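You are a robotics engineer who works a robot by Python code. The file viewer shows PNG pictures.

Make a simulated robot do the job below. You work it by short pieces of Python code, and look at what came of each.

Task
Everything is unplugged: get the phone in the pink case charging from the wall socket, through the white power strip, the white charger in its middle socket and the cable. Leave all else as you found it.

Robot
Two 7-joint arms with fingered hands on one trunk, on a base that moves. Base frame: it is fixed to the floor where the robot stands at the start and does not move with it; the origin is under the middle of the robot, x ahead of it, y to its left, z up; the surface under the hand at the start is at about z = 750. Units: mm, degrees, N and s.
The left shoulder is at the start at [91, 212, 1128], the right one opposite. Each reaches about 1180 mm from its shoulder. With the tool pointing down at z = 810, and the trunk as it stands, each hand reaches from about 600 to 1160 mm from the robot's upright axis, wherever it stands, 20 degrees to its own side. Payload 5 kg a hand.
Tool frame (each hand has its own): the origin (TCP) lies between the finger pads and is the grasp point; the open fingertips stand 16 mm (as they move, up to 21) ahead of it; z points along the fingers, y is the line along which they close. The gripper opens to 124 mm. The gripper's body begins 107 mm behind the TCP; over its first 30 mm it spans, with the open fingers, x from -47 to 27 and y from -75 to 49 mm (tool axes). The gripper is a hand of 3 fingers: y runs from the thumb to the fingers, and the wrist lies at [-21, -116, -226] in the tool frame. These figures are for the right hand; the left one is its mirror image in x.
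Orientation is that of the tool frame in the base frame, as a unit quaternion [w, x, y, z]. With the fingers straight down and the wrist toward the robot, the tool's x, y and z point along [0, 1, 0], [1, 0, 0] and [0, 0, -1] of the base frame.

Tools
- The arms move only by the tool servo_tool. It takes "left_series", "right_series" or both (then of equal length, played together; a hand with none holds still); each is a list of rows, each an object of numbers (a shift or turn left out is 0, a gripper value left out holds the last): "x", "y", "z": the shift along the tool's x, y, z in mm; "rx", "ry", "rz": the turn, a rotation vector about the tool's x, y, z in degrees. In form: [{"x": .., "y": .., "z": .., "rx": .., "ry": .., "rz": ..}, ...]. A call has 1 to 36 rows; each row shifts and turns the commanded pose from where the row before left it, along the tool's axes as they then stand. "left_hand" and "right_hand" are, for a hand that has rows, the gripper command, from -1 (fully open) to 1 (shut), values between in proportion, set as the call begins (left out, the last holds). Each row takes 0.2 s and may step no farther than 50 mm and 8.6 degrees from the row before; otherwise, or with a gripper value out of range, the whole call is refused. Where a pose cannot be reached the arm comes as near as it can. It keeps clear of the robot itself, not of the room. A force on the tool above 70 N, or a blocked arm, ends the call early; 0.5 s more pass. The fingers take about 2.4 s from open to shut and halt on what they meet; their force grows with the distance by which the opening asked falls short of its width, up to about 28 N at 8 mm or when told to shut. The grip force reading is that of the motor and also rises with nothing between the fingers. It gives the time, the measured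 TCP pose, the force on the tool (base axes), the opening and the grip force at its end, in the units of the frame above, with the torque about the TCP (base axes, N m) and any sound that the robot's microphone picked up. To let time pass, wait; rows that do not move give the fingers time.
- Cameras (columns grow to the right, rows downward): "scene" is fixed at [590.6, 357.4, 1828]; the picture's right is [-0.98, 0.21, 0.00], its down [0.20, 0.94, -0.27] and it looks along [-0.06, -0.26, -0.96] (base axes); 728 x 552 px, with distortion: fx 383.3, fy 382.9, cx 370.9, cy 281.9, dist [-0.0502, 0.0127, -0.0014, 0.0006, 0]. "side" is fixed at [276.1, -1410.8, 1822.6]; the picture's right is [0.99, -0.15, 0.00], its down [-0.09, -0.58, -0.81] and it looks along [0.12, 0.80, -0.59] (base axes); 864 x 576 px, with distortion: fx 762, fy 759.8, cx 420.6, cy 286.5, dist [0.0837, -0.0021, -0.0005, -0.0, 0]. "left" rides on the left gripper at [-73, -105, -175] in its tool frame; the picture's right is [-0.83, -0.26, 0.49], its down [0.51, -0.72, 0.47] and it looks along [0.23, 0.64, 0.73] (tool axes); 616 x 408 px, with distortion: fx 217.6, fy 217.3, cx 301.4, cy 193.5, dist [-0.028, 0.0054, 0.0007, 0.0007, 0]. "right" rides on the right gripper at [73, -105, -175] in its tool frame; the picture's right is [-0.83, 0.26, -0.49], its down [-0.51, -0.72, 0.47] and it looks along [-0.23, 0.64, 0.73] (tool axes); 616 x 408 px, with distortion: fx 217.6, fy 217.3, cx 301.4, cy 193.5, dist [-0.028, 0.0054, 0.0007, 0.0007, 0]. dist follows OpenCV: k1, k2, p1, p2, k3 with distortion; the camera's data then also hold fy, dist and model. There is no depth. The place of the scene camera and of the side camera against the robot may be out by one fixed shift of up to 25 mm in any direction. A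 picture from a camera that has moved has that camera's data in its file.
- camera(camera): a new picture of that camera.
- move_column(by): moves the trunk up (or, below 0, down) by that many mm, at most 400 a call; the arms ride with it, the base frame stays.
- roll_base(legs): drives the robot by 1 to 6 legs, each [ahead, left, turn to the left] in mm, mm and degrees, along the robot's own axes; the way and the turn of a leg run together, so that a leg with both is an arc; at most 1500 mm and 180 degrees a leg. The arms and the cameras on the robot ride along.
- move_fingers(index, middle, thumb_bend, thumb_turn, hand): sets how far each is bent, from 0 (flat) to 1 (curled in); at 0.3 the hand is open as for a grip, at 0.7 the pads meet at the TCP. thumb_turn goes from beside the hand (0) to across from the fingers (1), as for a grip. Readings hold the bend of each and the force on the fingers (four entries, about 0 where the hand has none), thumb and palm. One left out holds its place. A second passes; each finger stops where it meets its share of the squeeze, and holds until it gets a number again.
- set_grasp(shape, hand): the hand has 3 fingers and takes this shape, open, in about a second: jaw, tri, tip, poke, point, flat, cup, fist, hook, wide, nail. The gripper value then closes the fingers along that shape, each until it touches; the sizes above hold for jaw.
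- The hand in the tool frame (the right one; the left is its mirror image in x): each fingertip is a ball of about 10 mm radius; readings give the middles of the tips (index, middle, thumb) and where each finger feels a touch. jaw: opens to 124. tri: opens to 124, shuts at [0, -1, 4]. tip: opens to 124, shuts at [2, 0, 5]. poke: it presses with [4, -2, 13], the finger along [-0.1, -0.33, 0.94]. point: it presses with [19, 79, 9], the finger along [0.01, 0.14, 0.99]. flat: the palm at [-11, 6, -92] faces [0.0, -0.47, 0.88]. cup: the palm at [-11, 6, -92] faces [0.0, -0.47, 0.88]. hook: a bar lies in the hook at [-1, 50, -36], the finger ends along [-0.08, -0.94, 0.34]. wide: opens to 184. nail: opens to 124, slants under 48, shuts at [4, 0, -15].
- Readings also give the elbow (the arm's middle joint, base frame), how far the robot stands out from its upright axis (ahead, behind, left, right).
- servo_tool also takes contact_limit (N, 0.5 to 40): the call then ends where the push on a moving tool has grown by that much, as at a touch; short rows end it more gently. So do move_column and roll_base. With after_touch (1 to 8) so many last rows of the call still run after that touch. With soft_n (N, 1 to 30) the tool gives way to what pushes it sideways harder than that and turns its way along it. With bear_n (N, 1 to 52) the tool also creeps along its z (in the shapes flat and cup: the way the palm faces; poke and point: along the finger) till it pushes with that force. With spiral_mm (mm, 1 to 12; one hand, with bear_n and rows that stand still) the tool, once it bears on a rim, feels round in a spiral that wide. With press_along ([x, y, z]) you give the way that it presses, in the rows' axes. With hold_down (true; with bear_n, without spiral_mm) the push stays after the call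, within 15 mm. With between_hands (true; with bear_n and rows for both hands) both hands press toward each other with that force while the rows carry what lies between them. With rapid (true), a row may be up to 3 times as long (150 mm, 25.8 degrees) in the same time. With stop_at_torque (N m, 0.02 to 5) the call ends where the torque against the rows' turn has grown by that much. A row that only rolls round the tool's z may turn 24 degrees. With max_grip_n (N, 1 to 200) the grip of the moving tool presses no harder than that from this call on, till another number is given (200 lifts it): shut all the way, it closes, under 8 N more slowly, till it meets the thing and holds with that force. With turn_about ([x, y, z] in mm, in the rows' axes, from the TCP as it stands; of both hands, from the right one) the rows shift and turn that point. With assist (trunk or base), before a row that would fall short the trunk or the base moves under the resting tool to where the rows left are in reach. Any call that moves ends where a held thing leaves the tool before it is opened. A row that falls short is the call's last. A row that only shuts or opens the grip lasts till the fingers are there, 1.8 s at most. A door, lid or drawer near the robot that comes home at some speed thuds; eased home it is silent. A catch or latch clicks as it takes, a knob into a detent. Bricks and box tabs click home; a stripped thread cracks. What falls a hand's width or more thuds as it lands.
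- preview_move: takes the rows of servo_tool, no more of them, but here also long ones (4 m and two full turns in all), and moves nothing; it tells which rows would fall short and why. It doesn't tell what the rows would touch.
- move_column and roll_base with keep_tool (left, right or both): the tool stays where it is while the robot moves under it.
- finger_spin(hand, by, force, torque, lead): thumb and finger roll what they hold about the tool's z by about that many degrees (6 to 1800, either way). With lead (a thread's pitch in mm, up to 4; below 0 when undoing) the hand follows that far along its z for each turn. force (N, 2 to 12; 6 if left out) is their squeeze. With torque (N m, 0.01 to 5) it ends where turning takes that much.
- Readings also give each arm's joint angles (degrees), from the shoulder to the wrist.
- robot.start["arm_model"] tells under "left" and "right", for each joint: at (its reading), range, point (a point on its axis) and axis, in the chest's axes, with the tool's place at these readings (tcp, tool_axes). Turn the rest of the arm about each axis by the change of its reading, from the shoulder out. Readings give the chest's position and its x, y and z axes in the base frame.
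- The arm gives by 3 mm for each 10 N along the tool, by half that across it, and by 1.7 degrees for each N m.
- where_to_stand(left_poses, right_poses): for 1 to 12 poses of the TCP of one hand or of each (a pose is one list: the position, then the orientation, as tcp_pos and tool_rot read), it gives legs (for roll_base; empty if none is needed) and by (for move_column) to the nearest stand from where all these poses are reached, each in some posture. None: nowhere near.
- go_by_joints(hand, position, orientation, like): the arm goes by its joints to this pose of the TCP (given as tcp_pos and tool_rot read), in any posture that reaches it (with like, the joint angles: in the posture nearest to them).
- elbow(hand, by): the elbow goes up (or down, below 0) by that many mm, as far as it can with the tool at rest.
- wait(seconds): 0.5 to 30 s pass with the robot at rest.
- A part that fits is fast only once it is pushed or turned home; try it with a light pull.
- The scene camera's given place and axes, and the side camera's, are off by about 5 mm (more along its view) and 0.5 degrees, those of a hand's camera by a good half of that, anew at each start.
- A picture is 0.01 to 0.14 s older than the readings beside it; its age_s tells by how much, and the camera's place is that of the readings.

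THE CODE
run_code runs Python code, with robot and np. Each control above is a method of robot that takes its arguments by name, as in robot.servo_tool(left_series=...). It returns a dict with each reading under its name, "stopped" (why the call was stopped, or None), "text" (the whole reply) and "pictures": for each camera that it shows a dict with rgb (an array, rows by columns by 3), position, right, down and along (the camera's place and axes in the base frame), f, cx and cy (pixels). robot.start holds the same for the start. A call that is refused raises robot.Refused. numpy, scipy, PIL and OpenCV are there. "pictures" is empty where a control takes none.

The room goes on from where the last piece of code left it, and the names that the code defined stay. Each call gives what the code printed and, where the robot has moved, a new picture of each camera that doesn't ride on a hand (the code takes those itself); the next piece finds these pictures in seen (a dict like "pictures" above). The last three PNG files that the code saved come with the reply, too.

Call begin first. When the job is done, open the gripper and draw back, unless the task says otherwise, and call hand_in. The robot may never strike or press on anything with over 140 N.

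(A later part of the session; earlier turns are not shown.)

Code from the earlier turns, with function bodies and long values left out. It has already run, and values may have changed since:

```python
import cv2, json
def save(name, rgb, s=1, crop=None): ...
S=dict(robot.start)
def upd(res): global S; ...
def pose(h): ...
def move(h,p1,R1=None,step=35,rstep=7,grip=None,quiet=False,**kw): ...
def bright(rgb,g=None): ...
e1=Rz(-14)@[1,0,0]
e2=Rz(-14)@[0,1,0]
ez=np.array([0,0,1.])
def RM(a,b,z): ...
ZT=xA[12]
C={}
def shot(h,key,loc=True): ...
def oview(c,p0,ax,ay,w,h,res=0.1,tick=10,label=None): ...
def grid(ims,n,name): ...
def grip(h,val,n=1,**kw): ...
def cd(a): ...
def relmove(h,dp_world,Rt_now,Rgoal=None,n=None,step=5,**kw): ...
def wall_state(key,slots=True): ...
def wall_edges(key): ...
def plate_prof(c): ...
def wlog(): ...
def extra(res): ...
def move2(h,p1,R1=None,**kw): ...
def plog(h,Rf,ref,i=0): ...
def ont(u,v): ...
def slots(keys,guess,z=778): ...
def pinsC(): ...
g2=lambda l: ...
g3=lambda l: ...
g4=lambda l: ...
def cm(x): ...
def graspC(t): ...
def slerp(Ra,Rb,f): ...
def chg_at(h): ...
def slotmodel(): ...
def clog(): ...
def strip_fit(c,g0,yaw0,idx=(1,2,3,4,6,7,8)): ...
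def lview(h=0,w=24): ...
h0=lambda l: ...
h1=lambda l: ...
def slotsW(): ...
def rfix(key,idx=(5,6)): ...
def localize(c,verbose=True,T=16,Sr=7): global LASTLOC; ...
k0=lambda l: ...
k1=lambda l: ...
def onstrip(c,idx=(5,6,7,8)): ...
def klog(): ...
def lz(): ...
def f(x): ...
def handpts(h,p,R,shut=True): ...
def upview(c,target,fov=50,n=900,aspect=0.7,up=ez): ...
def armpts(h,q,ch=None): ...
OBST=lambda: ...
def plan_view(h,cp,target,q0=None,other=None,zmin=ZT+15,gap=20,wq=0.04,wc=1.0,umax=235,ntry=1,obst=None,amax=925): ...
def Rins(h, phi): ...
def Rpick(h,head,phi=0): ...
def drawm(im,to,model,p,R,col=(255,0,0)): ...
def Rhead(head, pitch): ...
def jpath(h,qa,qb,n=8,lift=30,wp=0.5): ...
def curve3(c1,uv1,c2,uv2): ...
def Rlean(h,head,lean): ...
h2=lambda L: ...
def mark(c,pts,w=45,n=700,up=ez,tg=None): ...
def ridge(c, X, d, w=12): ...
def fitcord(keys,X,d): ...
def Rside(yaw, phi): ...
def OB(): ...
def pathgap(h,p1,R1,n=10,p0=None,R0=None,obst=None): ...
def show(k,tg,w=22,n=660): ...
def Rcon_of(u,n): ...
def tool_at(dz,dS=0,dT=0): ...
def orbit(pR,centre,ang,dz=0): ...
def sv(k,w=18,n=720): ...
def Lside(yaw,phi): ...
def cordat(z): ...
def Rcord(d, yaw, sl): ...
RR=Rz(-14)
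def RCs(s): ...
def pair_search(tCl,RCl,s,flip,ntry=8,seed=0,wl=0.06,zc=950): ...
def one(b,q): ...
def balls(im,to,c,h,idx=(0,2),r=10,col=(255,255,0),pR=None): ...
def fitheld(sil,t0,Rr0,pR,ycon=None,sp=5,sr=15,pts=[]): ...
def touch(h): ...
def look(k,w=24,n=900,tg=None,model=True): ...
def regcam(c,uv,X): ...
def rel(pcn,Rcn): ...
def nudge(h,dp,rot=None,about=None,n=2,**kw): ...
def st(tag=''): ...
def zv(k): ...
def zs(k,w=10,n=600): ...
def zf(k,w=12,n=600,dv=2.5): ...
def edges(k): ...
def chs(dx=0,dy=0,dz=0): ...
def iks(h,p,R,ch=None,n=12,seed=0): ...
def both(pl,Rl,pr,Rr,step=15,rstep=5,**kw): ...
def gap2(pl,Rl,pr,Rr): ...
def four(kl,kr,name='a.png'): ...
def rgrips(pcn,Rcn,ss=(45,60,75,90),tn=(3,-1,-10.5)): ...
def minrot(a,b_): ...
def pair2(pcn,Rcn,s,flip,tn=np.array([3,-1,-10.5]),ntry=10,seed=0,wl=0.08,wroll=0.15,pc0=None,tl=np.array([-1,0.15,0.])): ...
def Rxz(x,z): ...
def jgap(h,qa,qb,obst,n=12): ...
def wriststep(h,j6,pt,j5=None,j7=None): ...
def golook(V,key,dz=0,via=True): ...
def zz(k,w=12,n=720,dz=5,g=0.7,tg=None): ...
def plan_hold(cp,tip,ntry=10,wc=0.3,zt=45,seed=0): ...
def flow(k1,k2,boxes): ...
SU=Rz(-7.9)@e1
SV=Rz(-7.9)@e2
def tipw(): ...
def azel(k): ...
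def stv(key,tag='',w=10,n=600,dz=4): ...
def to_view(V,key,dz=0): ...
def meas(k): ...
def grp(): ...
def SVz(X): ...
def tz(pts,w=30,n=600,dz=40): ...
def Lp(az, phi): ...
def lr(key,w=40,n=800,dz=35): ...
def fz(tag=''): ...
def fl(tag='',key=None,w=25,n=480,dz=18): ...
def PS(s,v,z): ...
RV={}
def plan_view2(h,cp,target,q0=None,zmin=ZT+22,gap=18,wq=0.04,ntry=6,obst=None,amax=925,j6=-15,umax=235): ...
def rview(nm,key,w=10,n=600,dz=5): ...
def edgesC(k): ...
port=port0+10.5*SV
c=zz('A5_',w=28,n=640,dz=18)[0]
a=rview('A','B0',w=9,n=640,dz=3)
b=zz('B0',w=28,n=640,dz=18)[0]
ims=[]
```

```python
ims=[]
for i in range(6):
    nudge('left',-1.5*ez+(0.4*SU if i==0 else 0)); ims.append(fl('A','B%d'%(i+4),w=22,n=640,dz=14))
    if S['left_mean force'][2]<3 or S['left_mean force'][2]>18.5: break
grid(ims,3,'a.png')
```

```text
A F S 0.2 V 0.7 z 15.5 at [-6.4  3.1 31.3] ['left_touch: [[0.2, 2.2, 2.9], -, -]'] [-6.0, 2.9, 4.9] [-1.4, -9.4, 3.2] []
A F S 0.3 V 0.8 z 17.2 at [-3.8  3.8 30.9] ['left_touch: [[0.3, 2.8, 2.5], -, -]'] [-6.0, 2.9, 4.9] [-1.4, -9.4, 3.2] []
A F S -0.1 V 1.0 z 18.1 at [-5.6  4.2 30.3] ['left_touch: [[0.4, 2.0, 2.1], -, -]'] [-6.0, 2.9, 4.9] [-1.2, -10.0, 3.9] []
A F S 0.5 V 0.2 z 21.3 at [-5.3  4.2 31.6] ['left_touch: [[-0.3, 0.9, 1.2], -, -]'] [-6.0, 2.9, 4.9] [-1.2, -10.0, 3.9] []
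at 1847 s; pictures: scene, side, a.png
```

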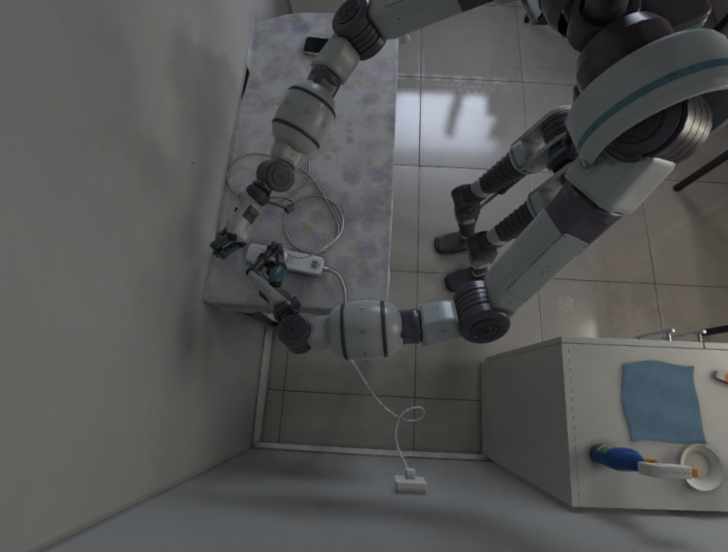

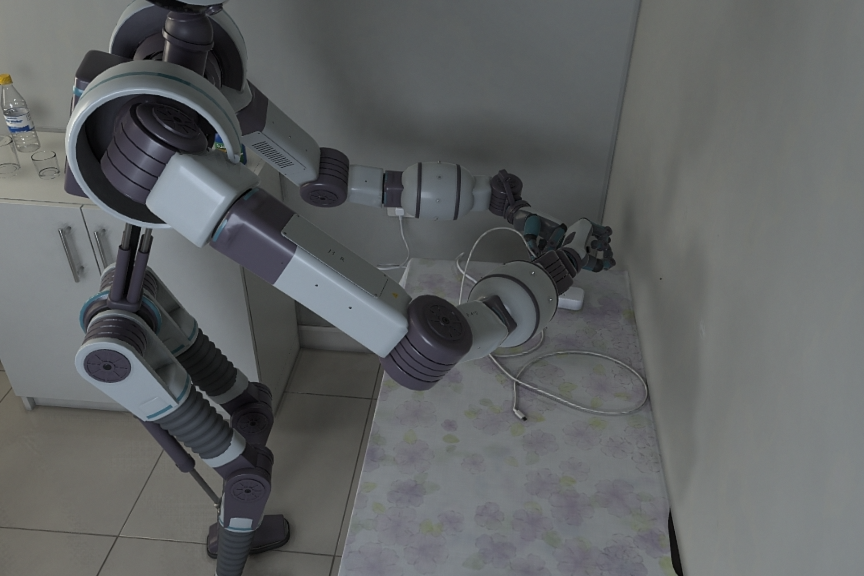

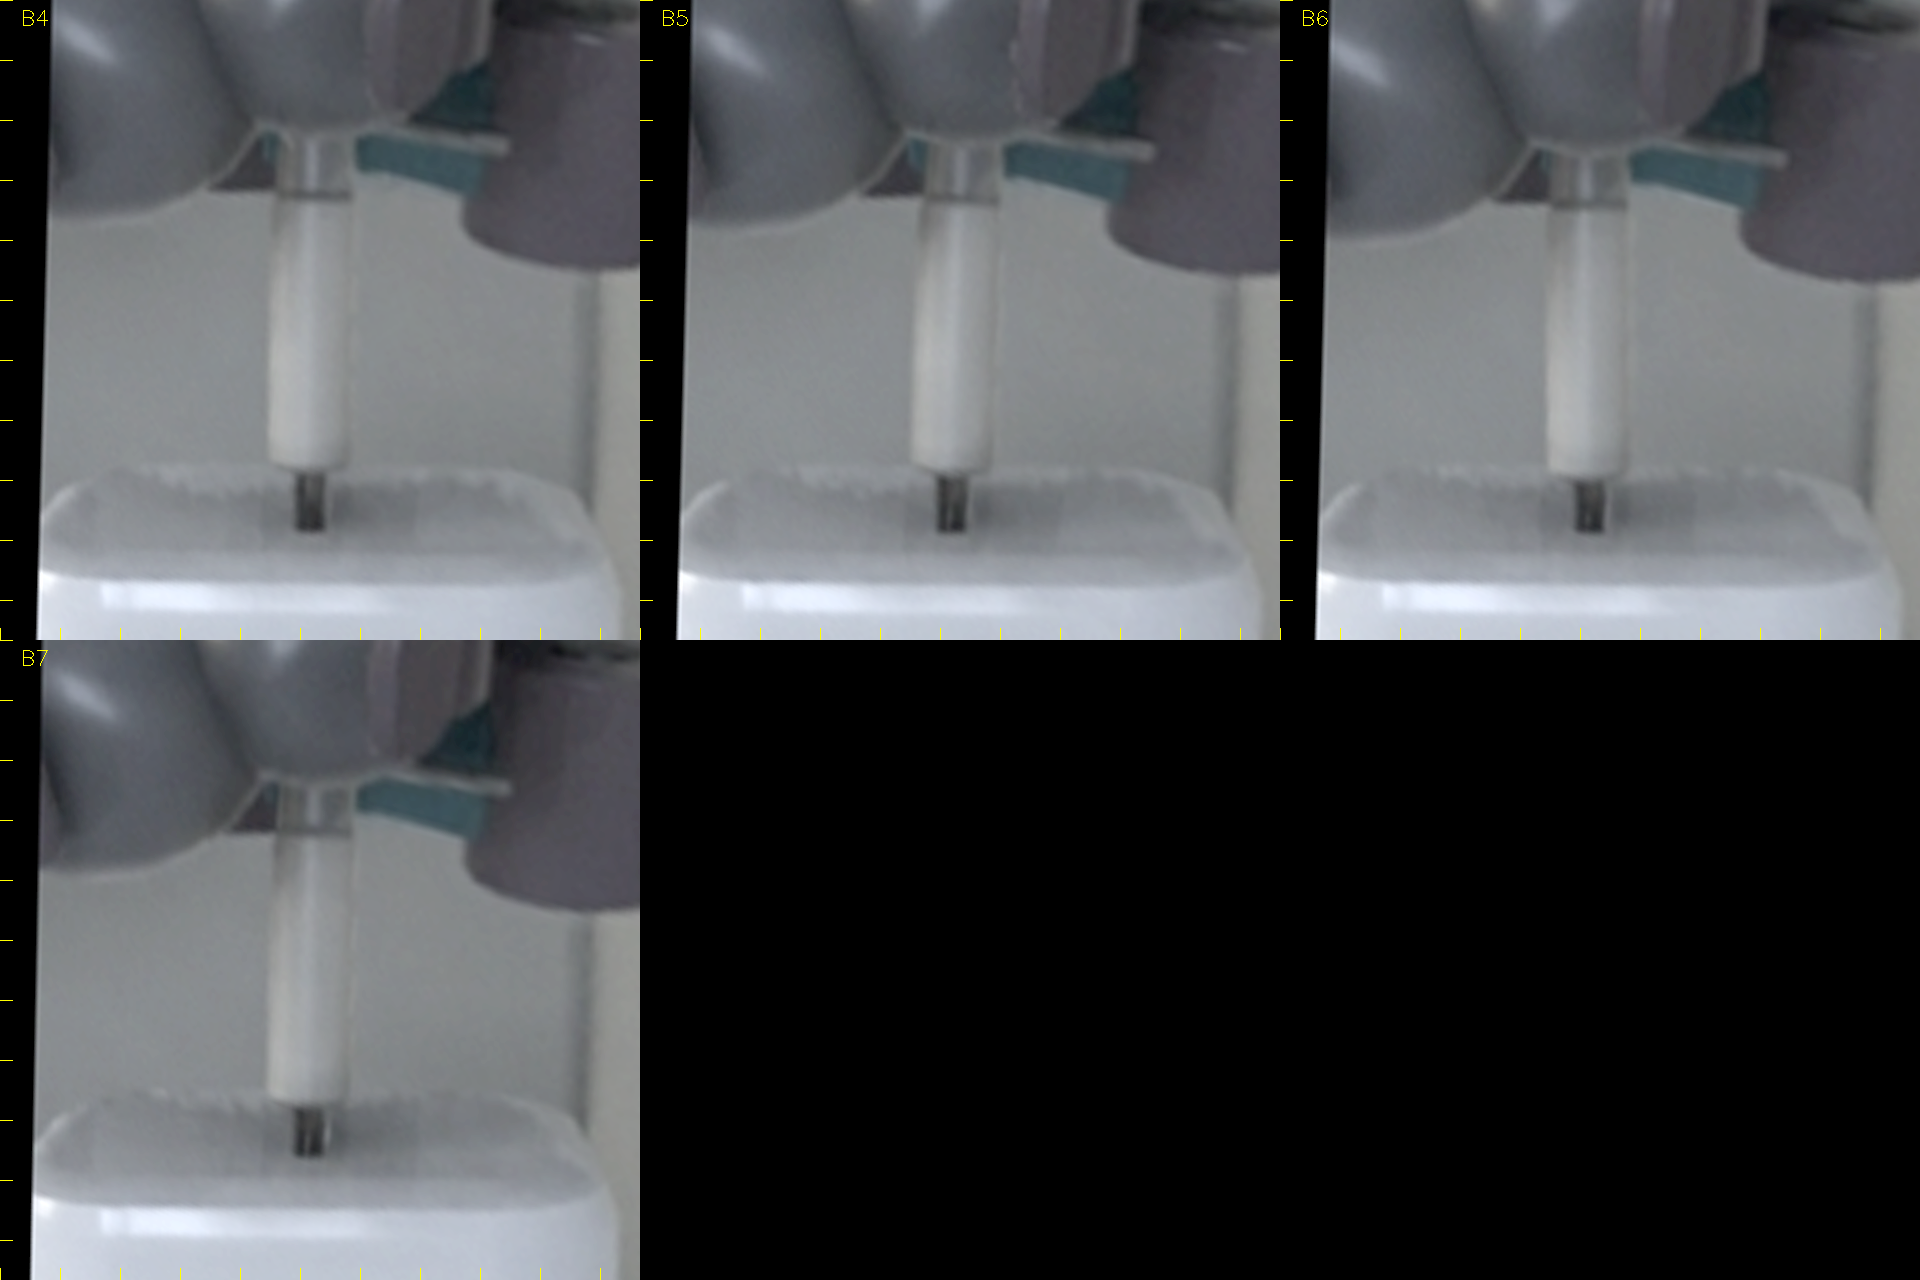

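```python
def shellA(k):
    im=upview(C[k],port+3*ez,9,n=600,aspect=1.0)[0].astype(float).mean(2)
    s=cv2.blur(im,(41,41)); y,x=np.unravel_index(np.argmin(s[200:520,200:400]),(320,200)); y+=200; x+=200
    p=im[:,x-20:x+20].mean(1); g=np.gradient(cv2.blur(p[:,None],(1,7)).ravel())
    return round((y+np.argmax(g[y:y+120])-(y-200+np.argmin(g[y-200:y])))*0.03,2)
print([shellA(k) for k in ['B0','B1','B2','B3','B4','B5','B6','B7']])
ims=[]
for i,d in enumerate([-1.2*SV,-1.2*SU,-1.0*SV,1.2*SU+1.0*SV,1.2*SU,-1.2*SU+1.2*SV]):
    nudge('left',d); ims.append(fl('A','C%d_'%i,w=22,n=640,dz=14)); print('   shell',shellA('C%d_'%i))
    if S['left_mean force'][2]<10: break
grid(ims,3,'a.png')
```

```text
[np.float64(5.82), np.float64(5.61), np.float64(4.98), np.float64(4.29), np.float64(4.26), np.float64(3.93), np.float64(3.78), np.float64(3.57)]
A F S 0.1 V 1.0 z 19.3 at [-6.7  4.4 29.9] ['left_touch: [[0.6, 1.9, 1.5], -, -]'] [-6.0, 2.9, 4.9] [-1.2, -10.0, 3.9] []
   shell 3.39
A F S -0.6 V 0.1 z 16.1 at [-6.6  1.4 28.7] ['left_touch: [[-0.5, 2.5, 1.7], -, -]'] [-6.0, 2.9, 4.9] [-1.2, -10.0, 3.9] []
   shell 5.7
A F S -0.3 V -0.1 z 15.7 at [-7.   2.1 28.8] ['left_touch: [[0.0, 3.1, 2.2], -, -]'] [-6.0, 2.9, 4.9] [-1.2, -10.0, 3.9] []
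   shell 5.4
A F S -0.5 V -0.5 z 15.9 at [-5.5  2.8 28.2] ['left_touch: [[0.0, 1.5, 1.4], -, -]'] [-6.0, 2.9, 4.9] [-1.2, -10.0, 3.9] []
   shell 5.49
A F S -0.3 V -0.6 z 13.9 at [-5.   0.9 28.2] ['left_touch: [[0.0, 1.5, 2.6], -, -]'] [-6.0, 2.9, 4.9] [-1.2, -10.0, 3.9] []
   shell 5.58
A F S 0.1 V -0.8 z 15.8 at [-4.9  3.2 28.7] ['left_touch: [[-0.5, 1.9, 1.7], -, -]'] [-6.0, 2.9, 4.9] [-1.2, -10.0, 3.9] []
   shell 5.73
at 1857 s; pictures: scene, side, a.png
```

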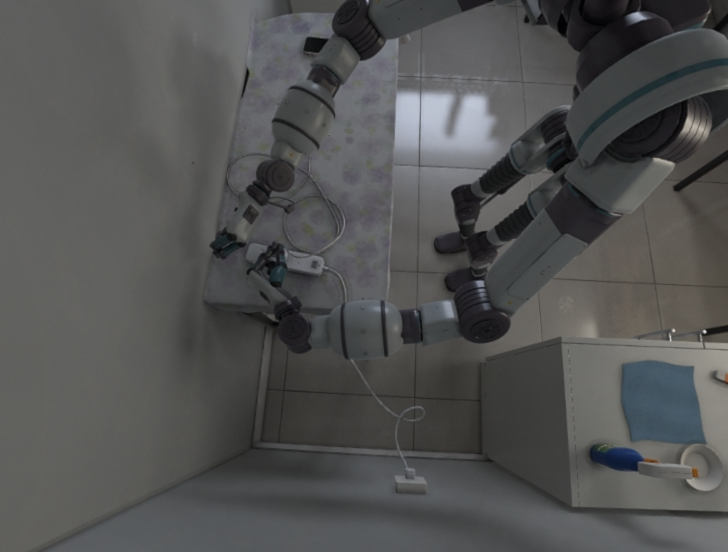

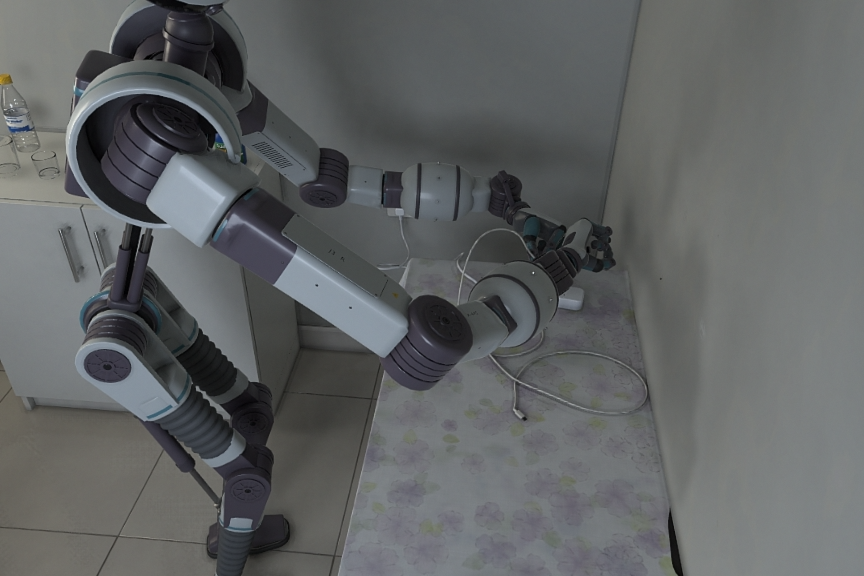

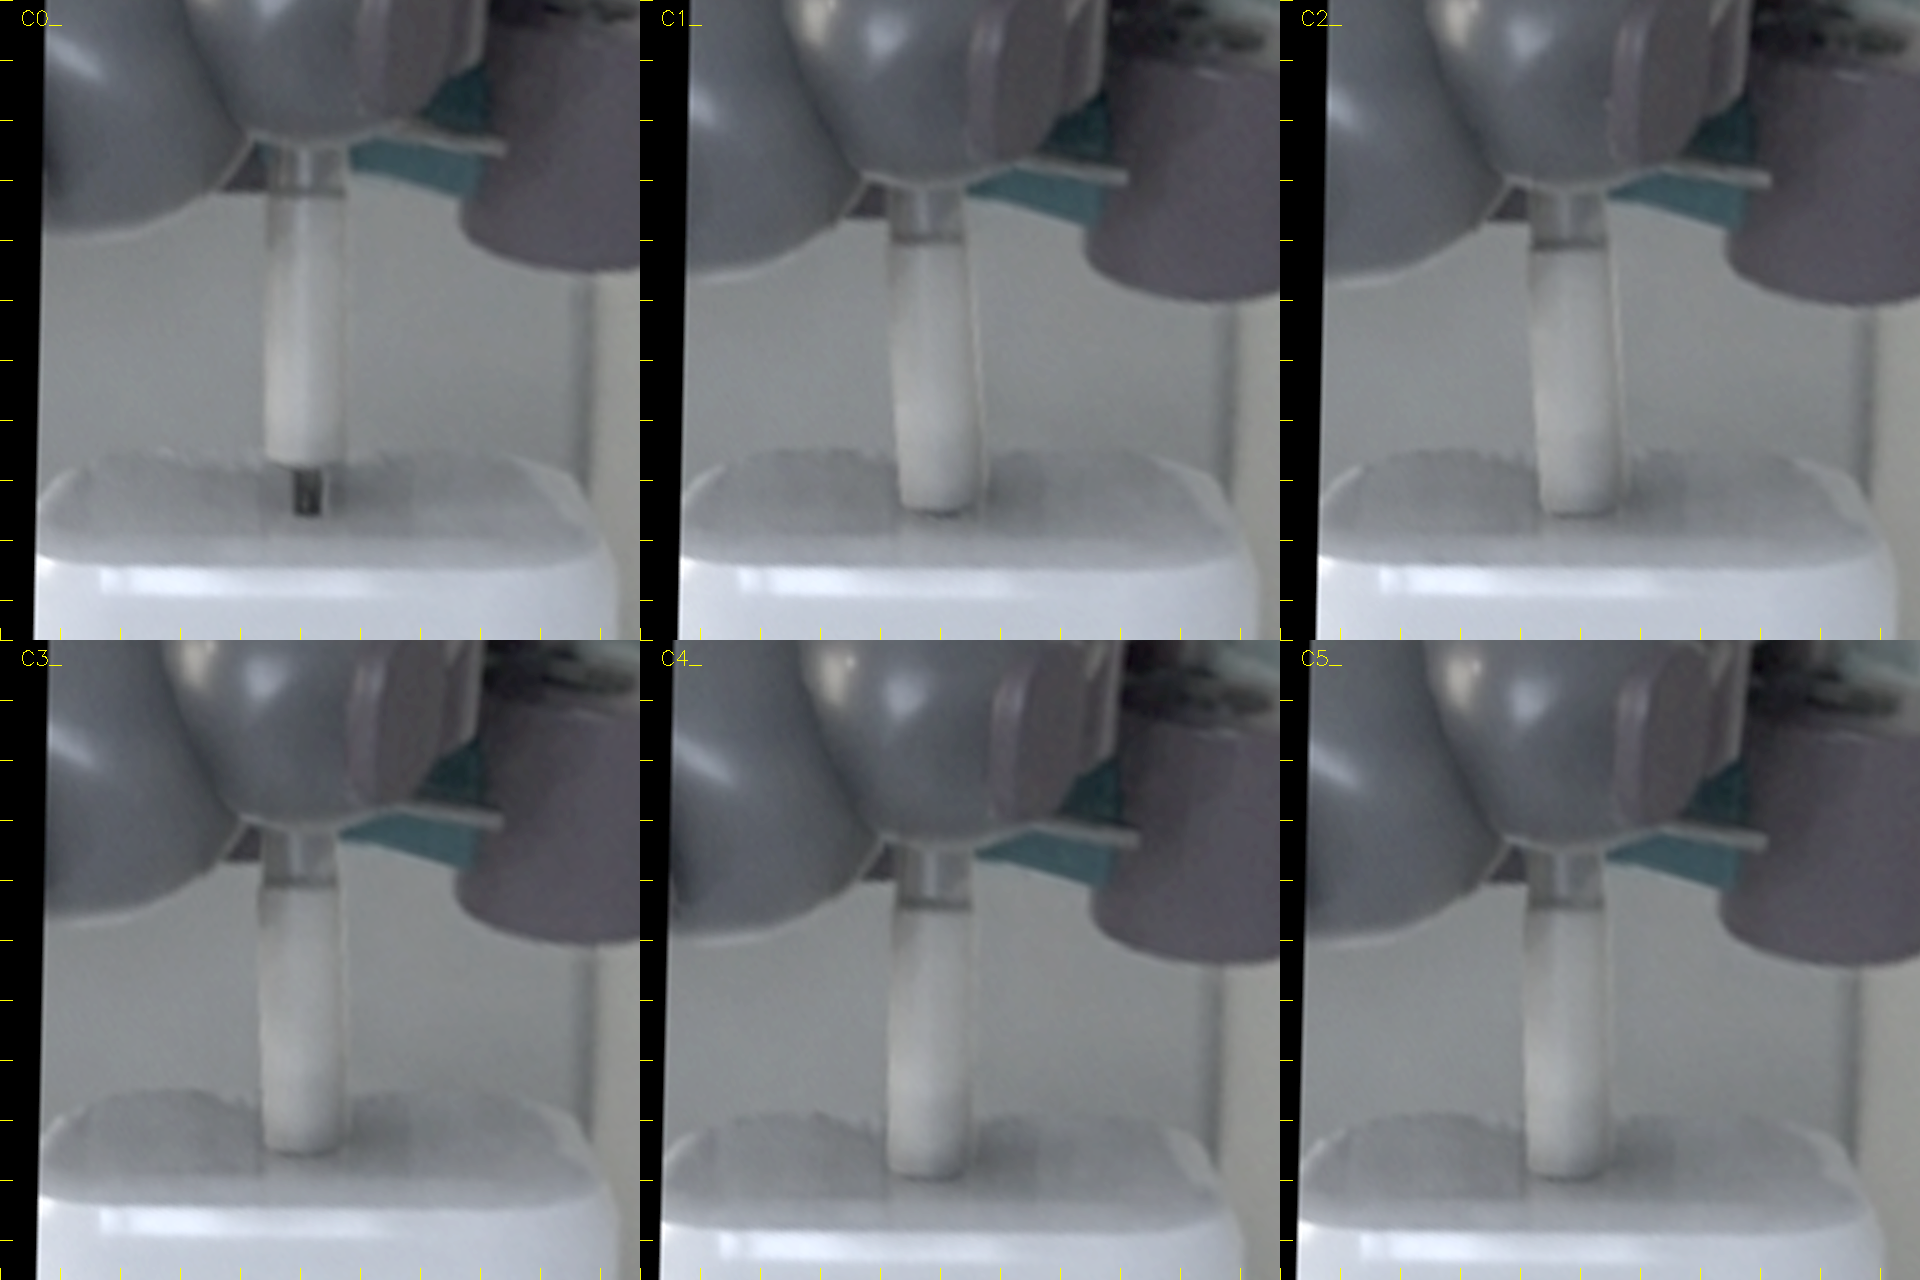

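```python
ims=[]
nudge('left',-3.5*ez+0.4*SV,n=3); ims.append(fl('press','D0_',w=10,n=640,dz=3))
for i in range(12):
    F=S['left_mean force'][2]
    if F<-1.3: break
    nudge('left',(4 if F>8 else 1.2)*ez); im=fl('up','D1_',w=10,n=640,dz=3)
ims.append(im)
nudge('left',-1.5*ez); ims.append(fl('rest','D2_',w=10,n=640,dz=3))
grid(ims,3,'a.png')
```

```text
press F S -0.6 V -1.9 z 21.8 at [-5.6  2.  28.6] ['left_touch: [[0.0, 2.2, 2.0], -, -]'] [-6.0, 2.9, 4.9] [-1.2, -10.0, 3.9] []
up F S 0.0 V -1.5 z 13.9 at [-6.2  3.2 27.9] ['left_touch: [[0.1, 1.9, 2.4], -, -]'] [-6.0, 2.9, 4.9] [-1.2, -10.0, 3.9] []
up F S 0.5 V -0.6 z 6.8 at [-5.6  3.  29. ] [] [-6.0, 2.9, 4.9] [-1.2, -10.0, 3.9] []
up F S 0.4 V -0.9 z 6.0 at [-5.8  2.9 29.4] [] [-6.0, 2.9, 4.9] [-1.2, -10.0, 3.9] []
up F S 0.8 V -0.7 z 4.4 at [-6.6  3.3 30. ] [] [-6.5, 3.3, 4.9] [0.6, -9.6, 4.0] []
up F S 0.1 V -0.7 z 3.2 at [-6.3  3.4 30.4] [] [-4.9, 3.6, 4.6] [-0.1, -9.3, 3.8] []
up F S 0.0 V -0.8 z 2.4 at [-6.3  5.1 31.1] [] [-4.5, 2.3, 5.3] [-0.8, -9.4, 3.9] []
up F S 0.5 V -0.7 z 1.4 at [-7.   3.8 32.3] [] [-4.7, 2.6, 3.7] [1.1, -11.1, 4.2] []
up F S 0.1 V -0.4 z -0.6 at [-5.8  3.5 33.1] [] [-4.7, 2.6, 3.7] [0.9, -10.0, 4.0] []
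up F S -0.4 V -0.2 z -1.5 at [-5.5  3.4 34.6] [] [-4.7, 2.6, 3.7] [0.9, -10.0, 4.0] []
rest F S -0.0 V -0.1 z -0.1 at [-5.4  4.6 32.2] [] [-4.7, 2.6, 3.7] [0.9, -10.0, 4.0] []
at 1876 s; pictures: scene, side, a.png
```

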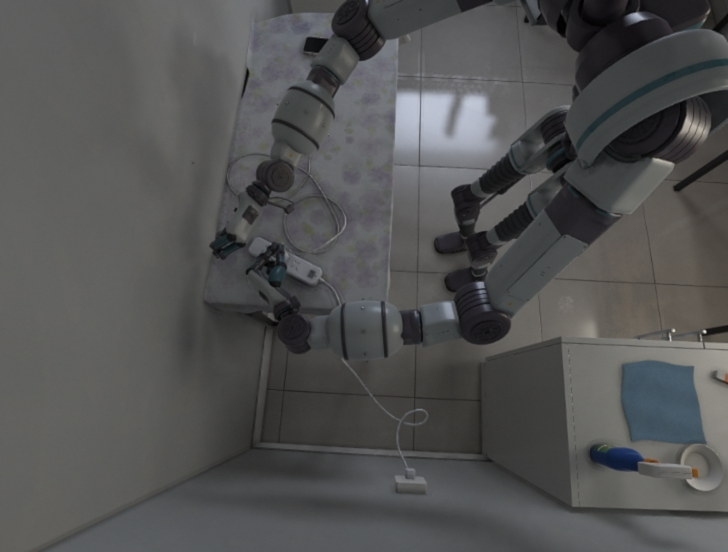

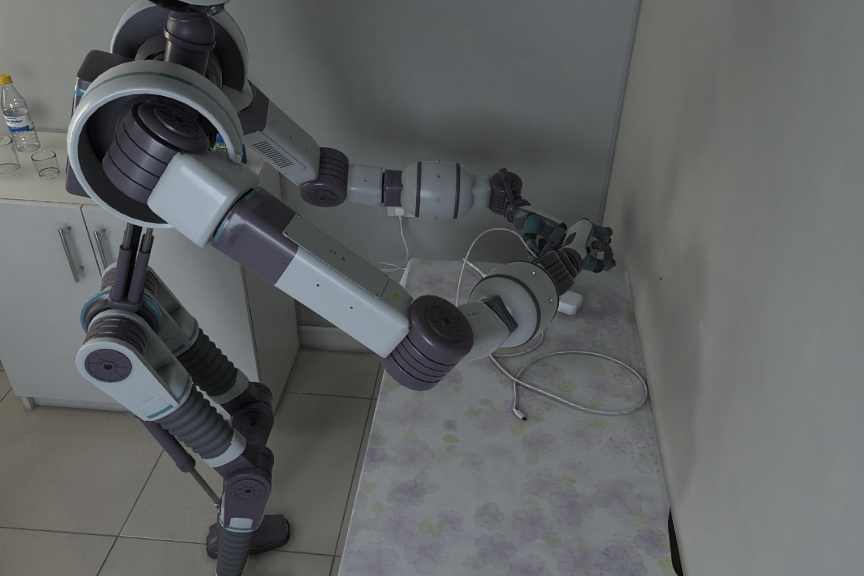

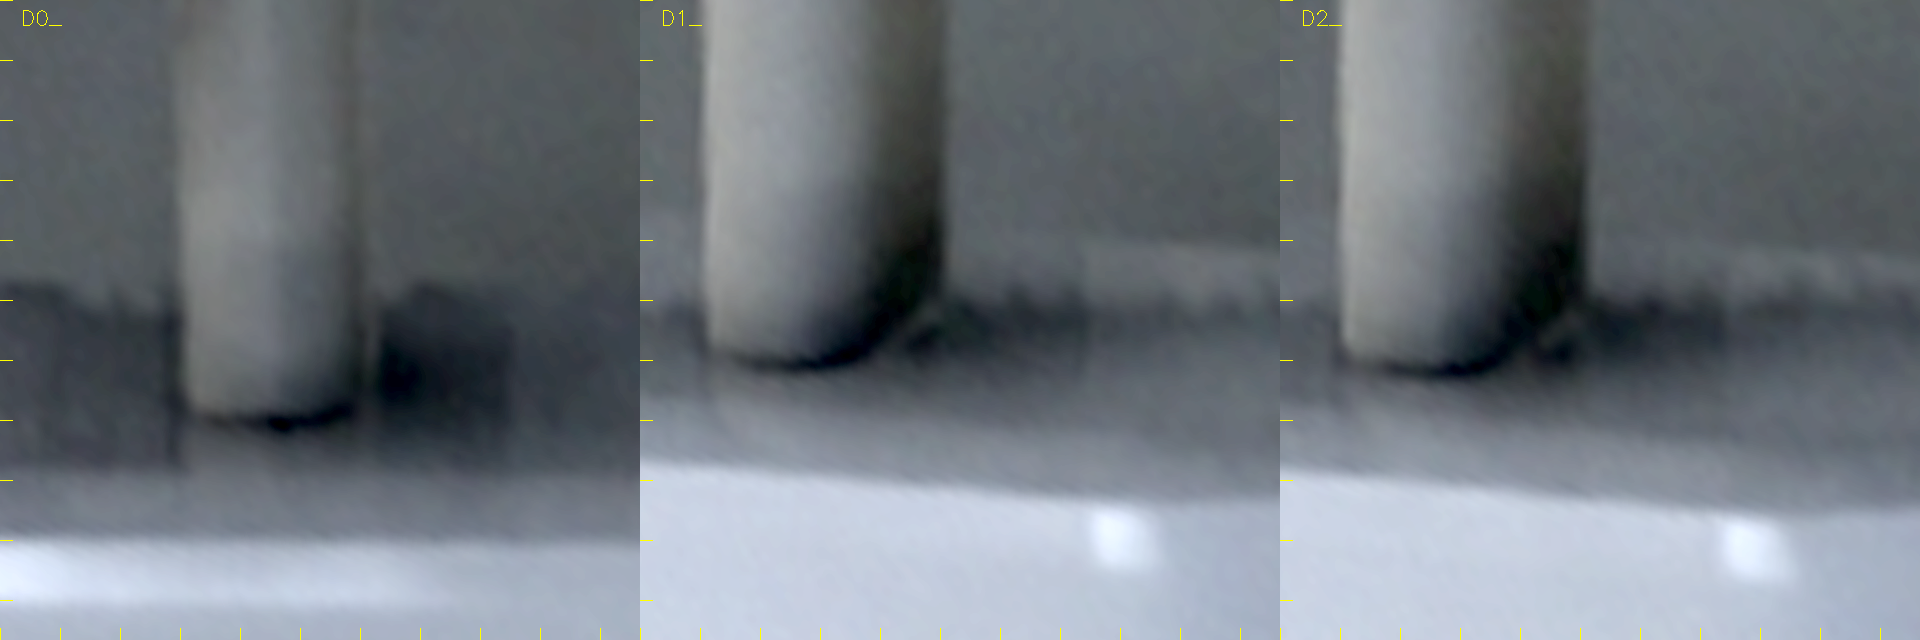

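```python
grip('left',0.62,n=4); fl('open')
pl,Rl=pose('left'); move('left',pl-25*Rl[:,2]+6*ez,step=6,quiet=True); fl('back','D3_')
move('left',pl-70*Rl[:,2]+15*ez,step=15,quiet=True); a=fl('back','D4_',w=30,n=640,dz=15)
p,R=RV['C'][:2]; move('right',p-20*SV+10*ez,R,step=25,rstep=6,quiet=True); b=fl('C','D5_',w=30,n=640,dz=15); shot('left','D5l',loc=False)
grid([a,b],2,'a.png'); save('b.png',bright(C['D5l']['rgb']),2)
```

```text
open F S -0.6 V -0.1 z -0.1 at [-5.5  4.7 32.3] [] [-2.4, 22.7, 4.6] [-0.2, -22.8, 4.5] []
back F S 0.1 V 0.1 z -0.1 at [-5.6 28.3 45.3] [] [-2.4, 22.7, 4.6] [-0.7, -22.3, 3.8] []
back F S 0.1 V 0.0 z -0.0 at [-3.9 71.6 66.9] [] [-2.4, 22.7, 4.6] [-0.7, -22.3, 3.8] []
C F S 0.1 V 0.1 z 0.0 at [-3.8 71.6 66.9] [] [-2.4, 22.7, 4.6] [-0.7, -22.3, 3.8] []
at 1888 s; pictures: scene, side, a.png, b.png
```

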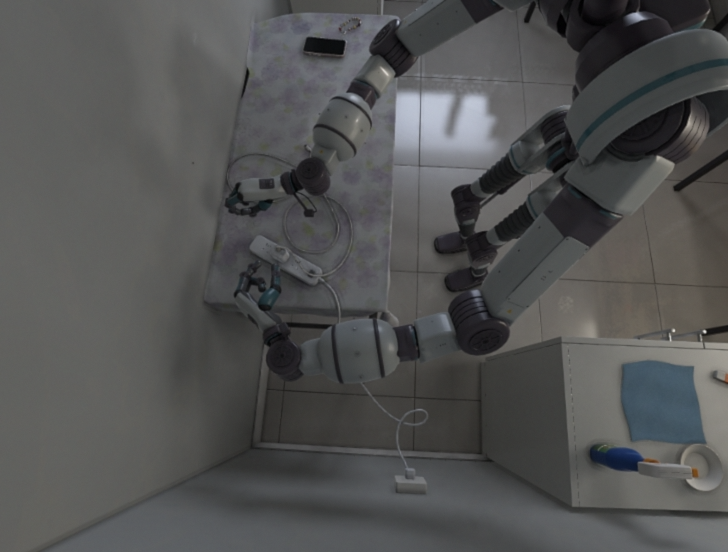

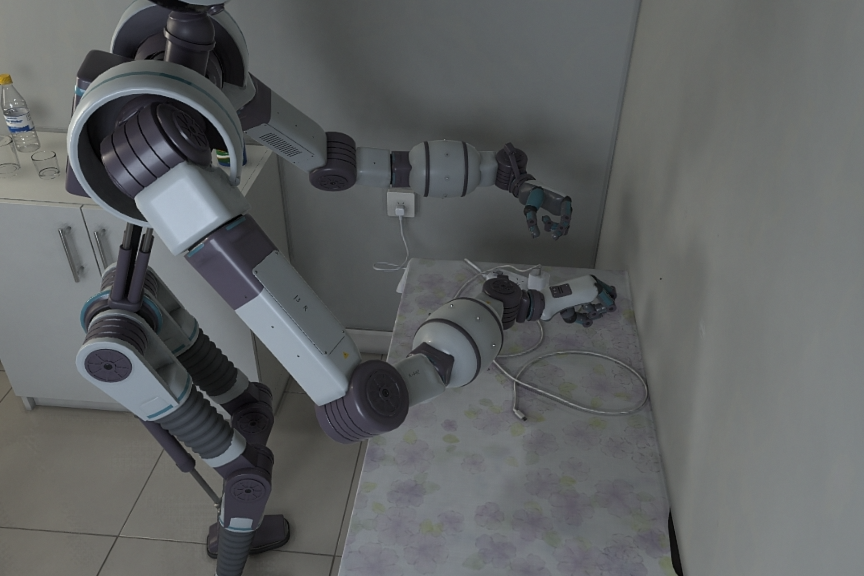

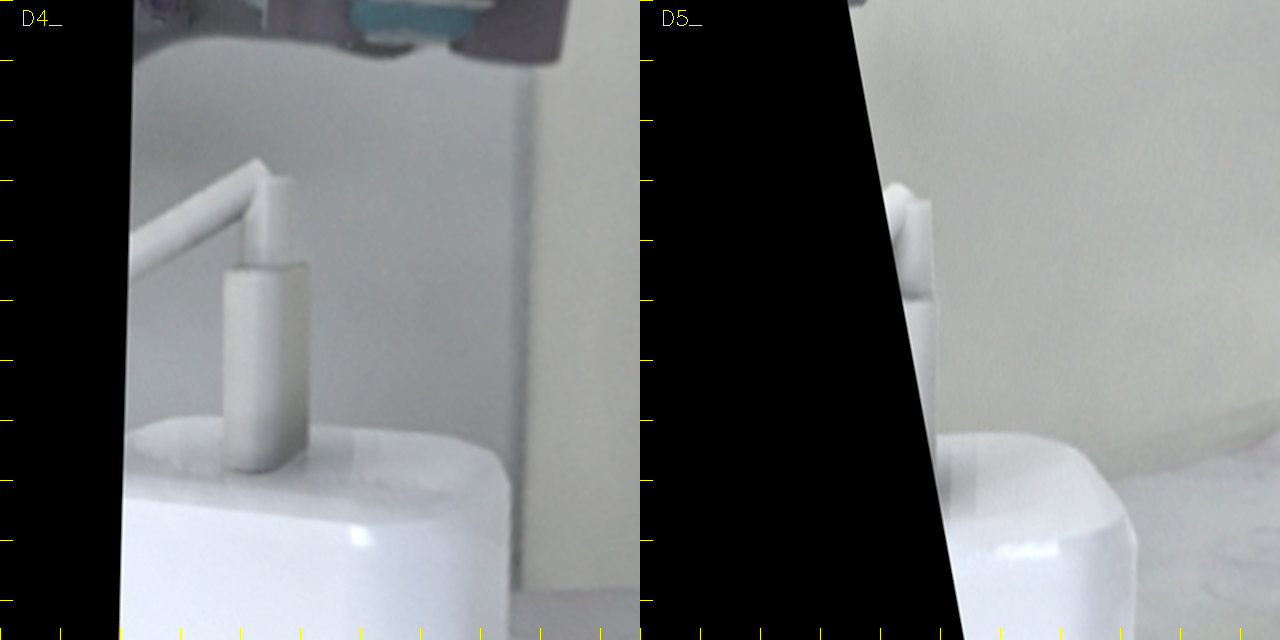

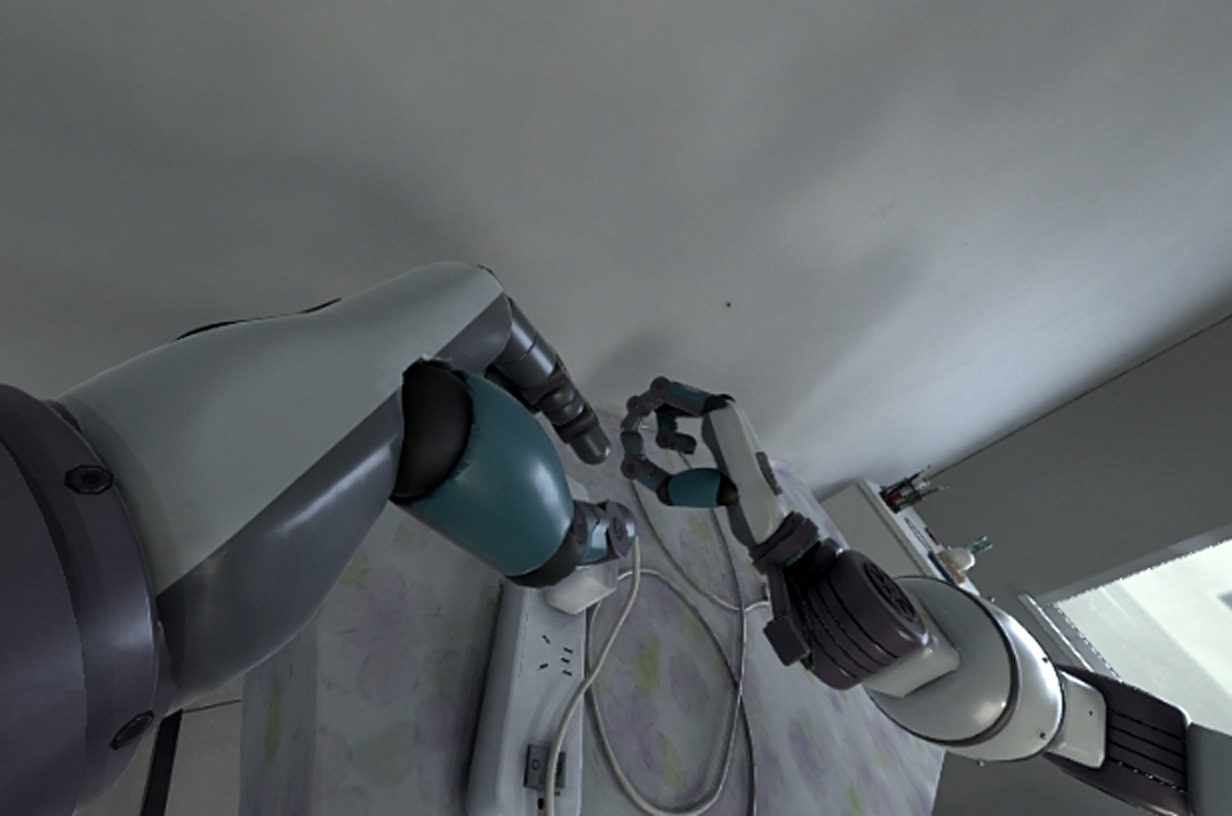

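```python
pr,Rr=pose('right'); move('right',pr+RM(-60,-90,150),Rr,step=30)
pl,Rl=pose('left'); move('left',pl+RM(-10,40,50),Rl,step=30)
upd(robot.wait(seconds=0.5)); shot('left','E0l',loc=False); shot('right','E0r',loc=False)
sc=robot.camera(camera='scene')['pictures']['scene']; C['E0s']=sc
save('a.png',oview(sc,RM(680,-260,ZT),-e2,-e1,1200,620,res=0.7,tick=50))
save('b.png',bright(C['E0r']['rgb']),2)
```

```text
right t 1890.2 p [ 773.5 -283.   955. ] y [ 0.71 -0.12  0.7 ] z [ 0.71  0.06 -0.71] F [-1.0, -0.4, -0.4] w 0.0 g 5.0 J [53.4, 42.8, -58.0, 113.9, -26.9, -60.6, 87.0] el [272.1, -662.7, 1016.4] stop None
   err [-2.01 -1.29 -1.  ] 0.16
left t 1891.4 p [778.4  46.7 938.9] y [ 0.93 -0.38 -0.  ] z [-0.36 -0.89 -0.26] F [0.1, -0.6, -0.4] w 23.5 g 0.1 J [53.6, 30.8, -20.4, 64.4, 112.9, -72.3, -2.9] el [310.5, 294.4, 988.0] stop None
   err [-0.47  1.37  0.3 ] 0.0
at 1892 s; pictures: scene, side, a.png, b.png
```

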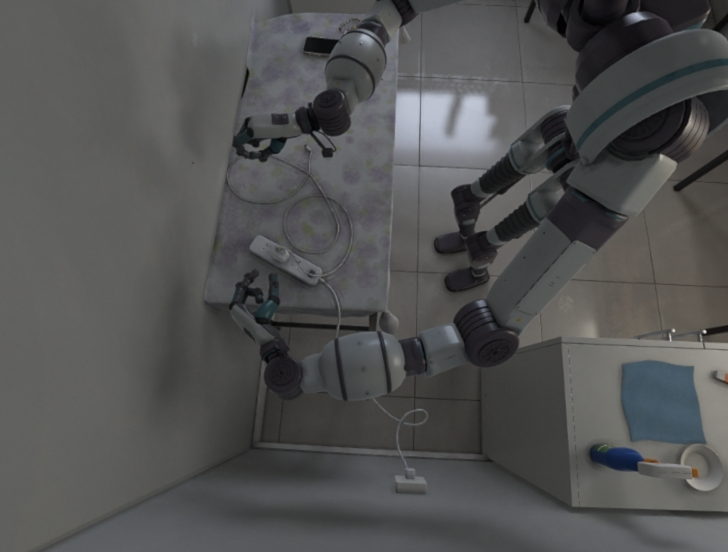

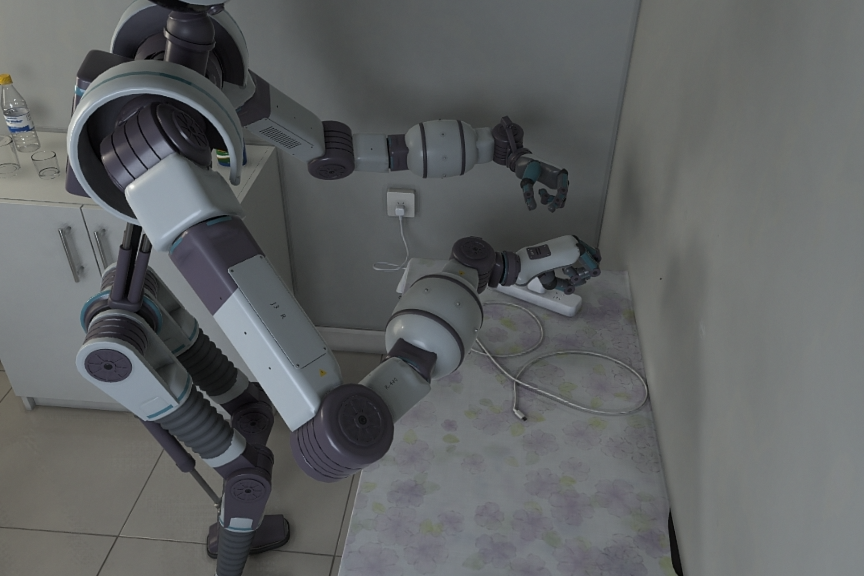

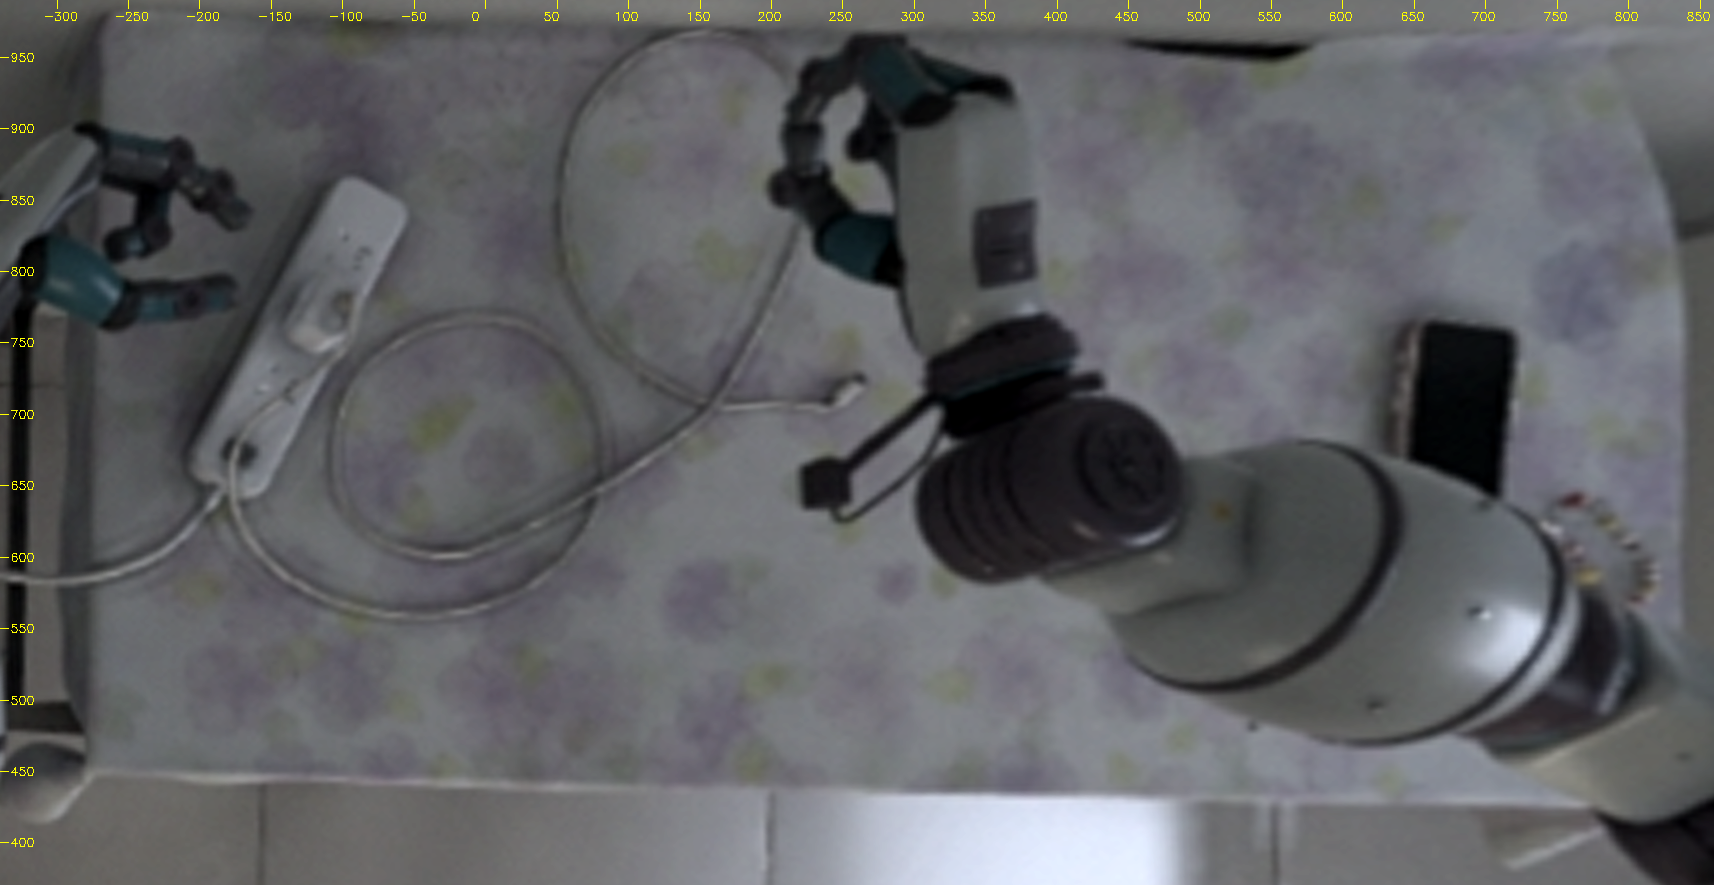

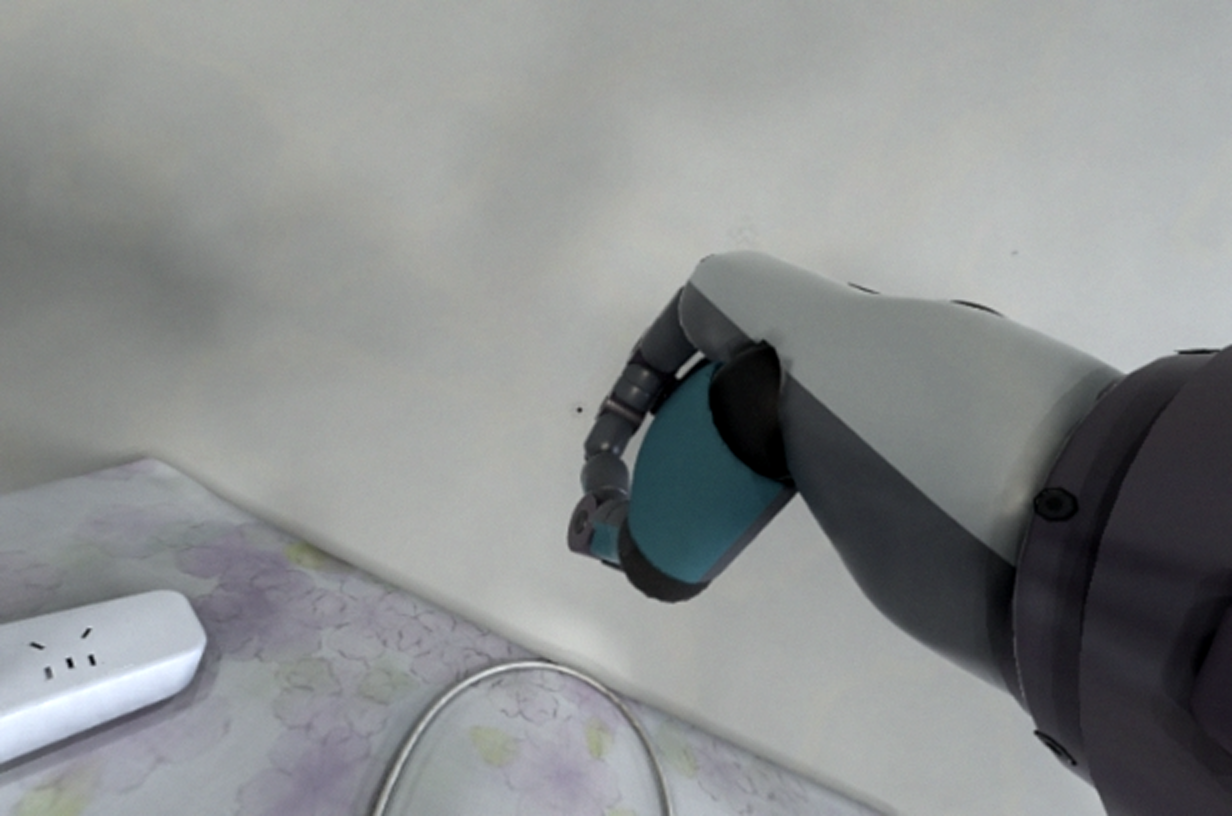

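```python
ph0=RM(598,-668,756); ims=[]
for k in ['R1','R2','R3']:
    d=C[k]['position']-ph0; print(k,np.linalg.norm(d).round(),(RR.T@d).round()); ims.append(upview(C[k],ph0,55,n=640,aspect=1.0)[0])
grid(ims,3,'a.png')
```

```text
R1 260.0 [-23. -23. 258.]
R2 186.0 [-119.  -10.  144.]
R3 269.0 [-74.  19. 258.]
at 1892 s; pictures: a.png
```

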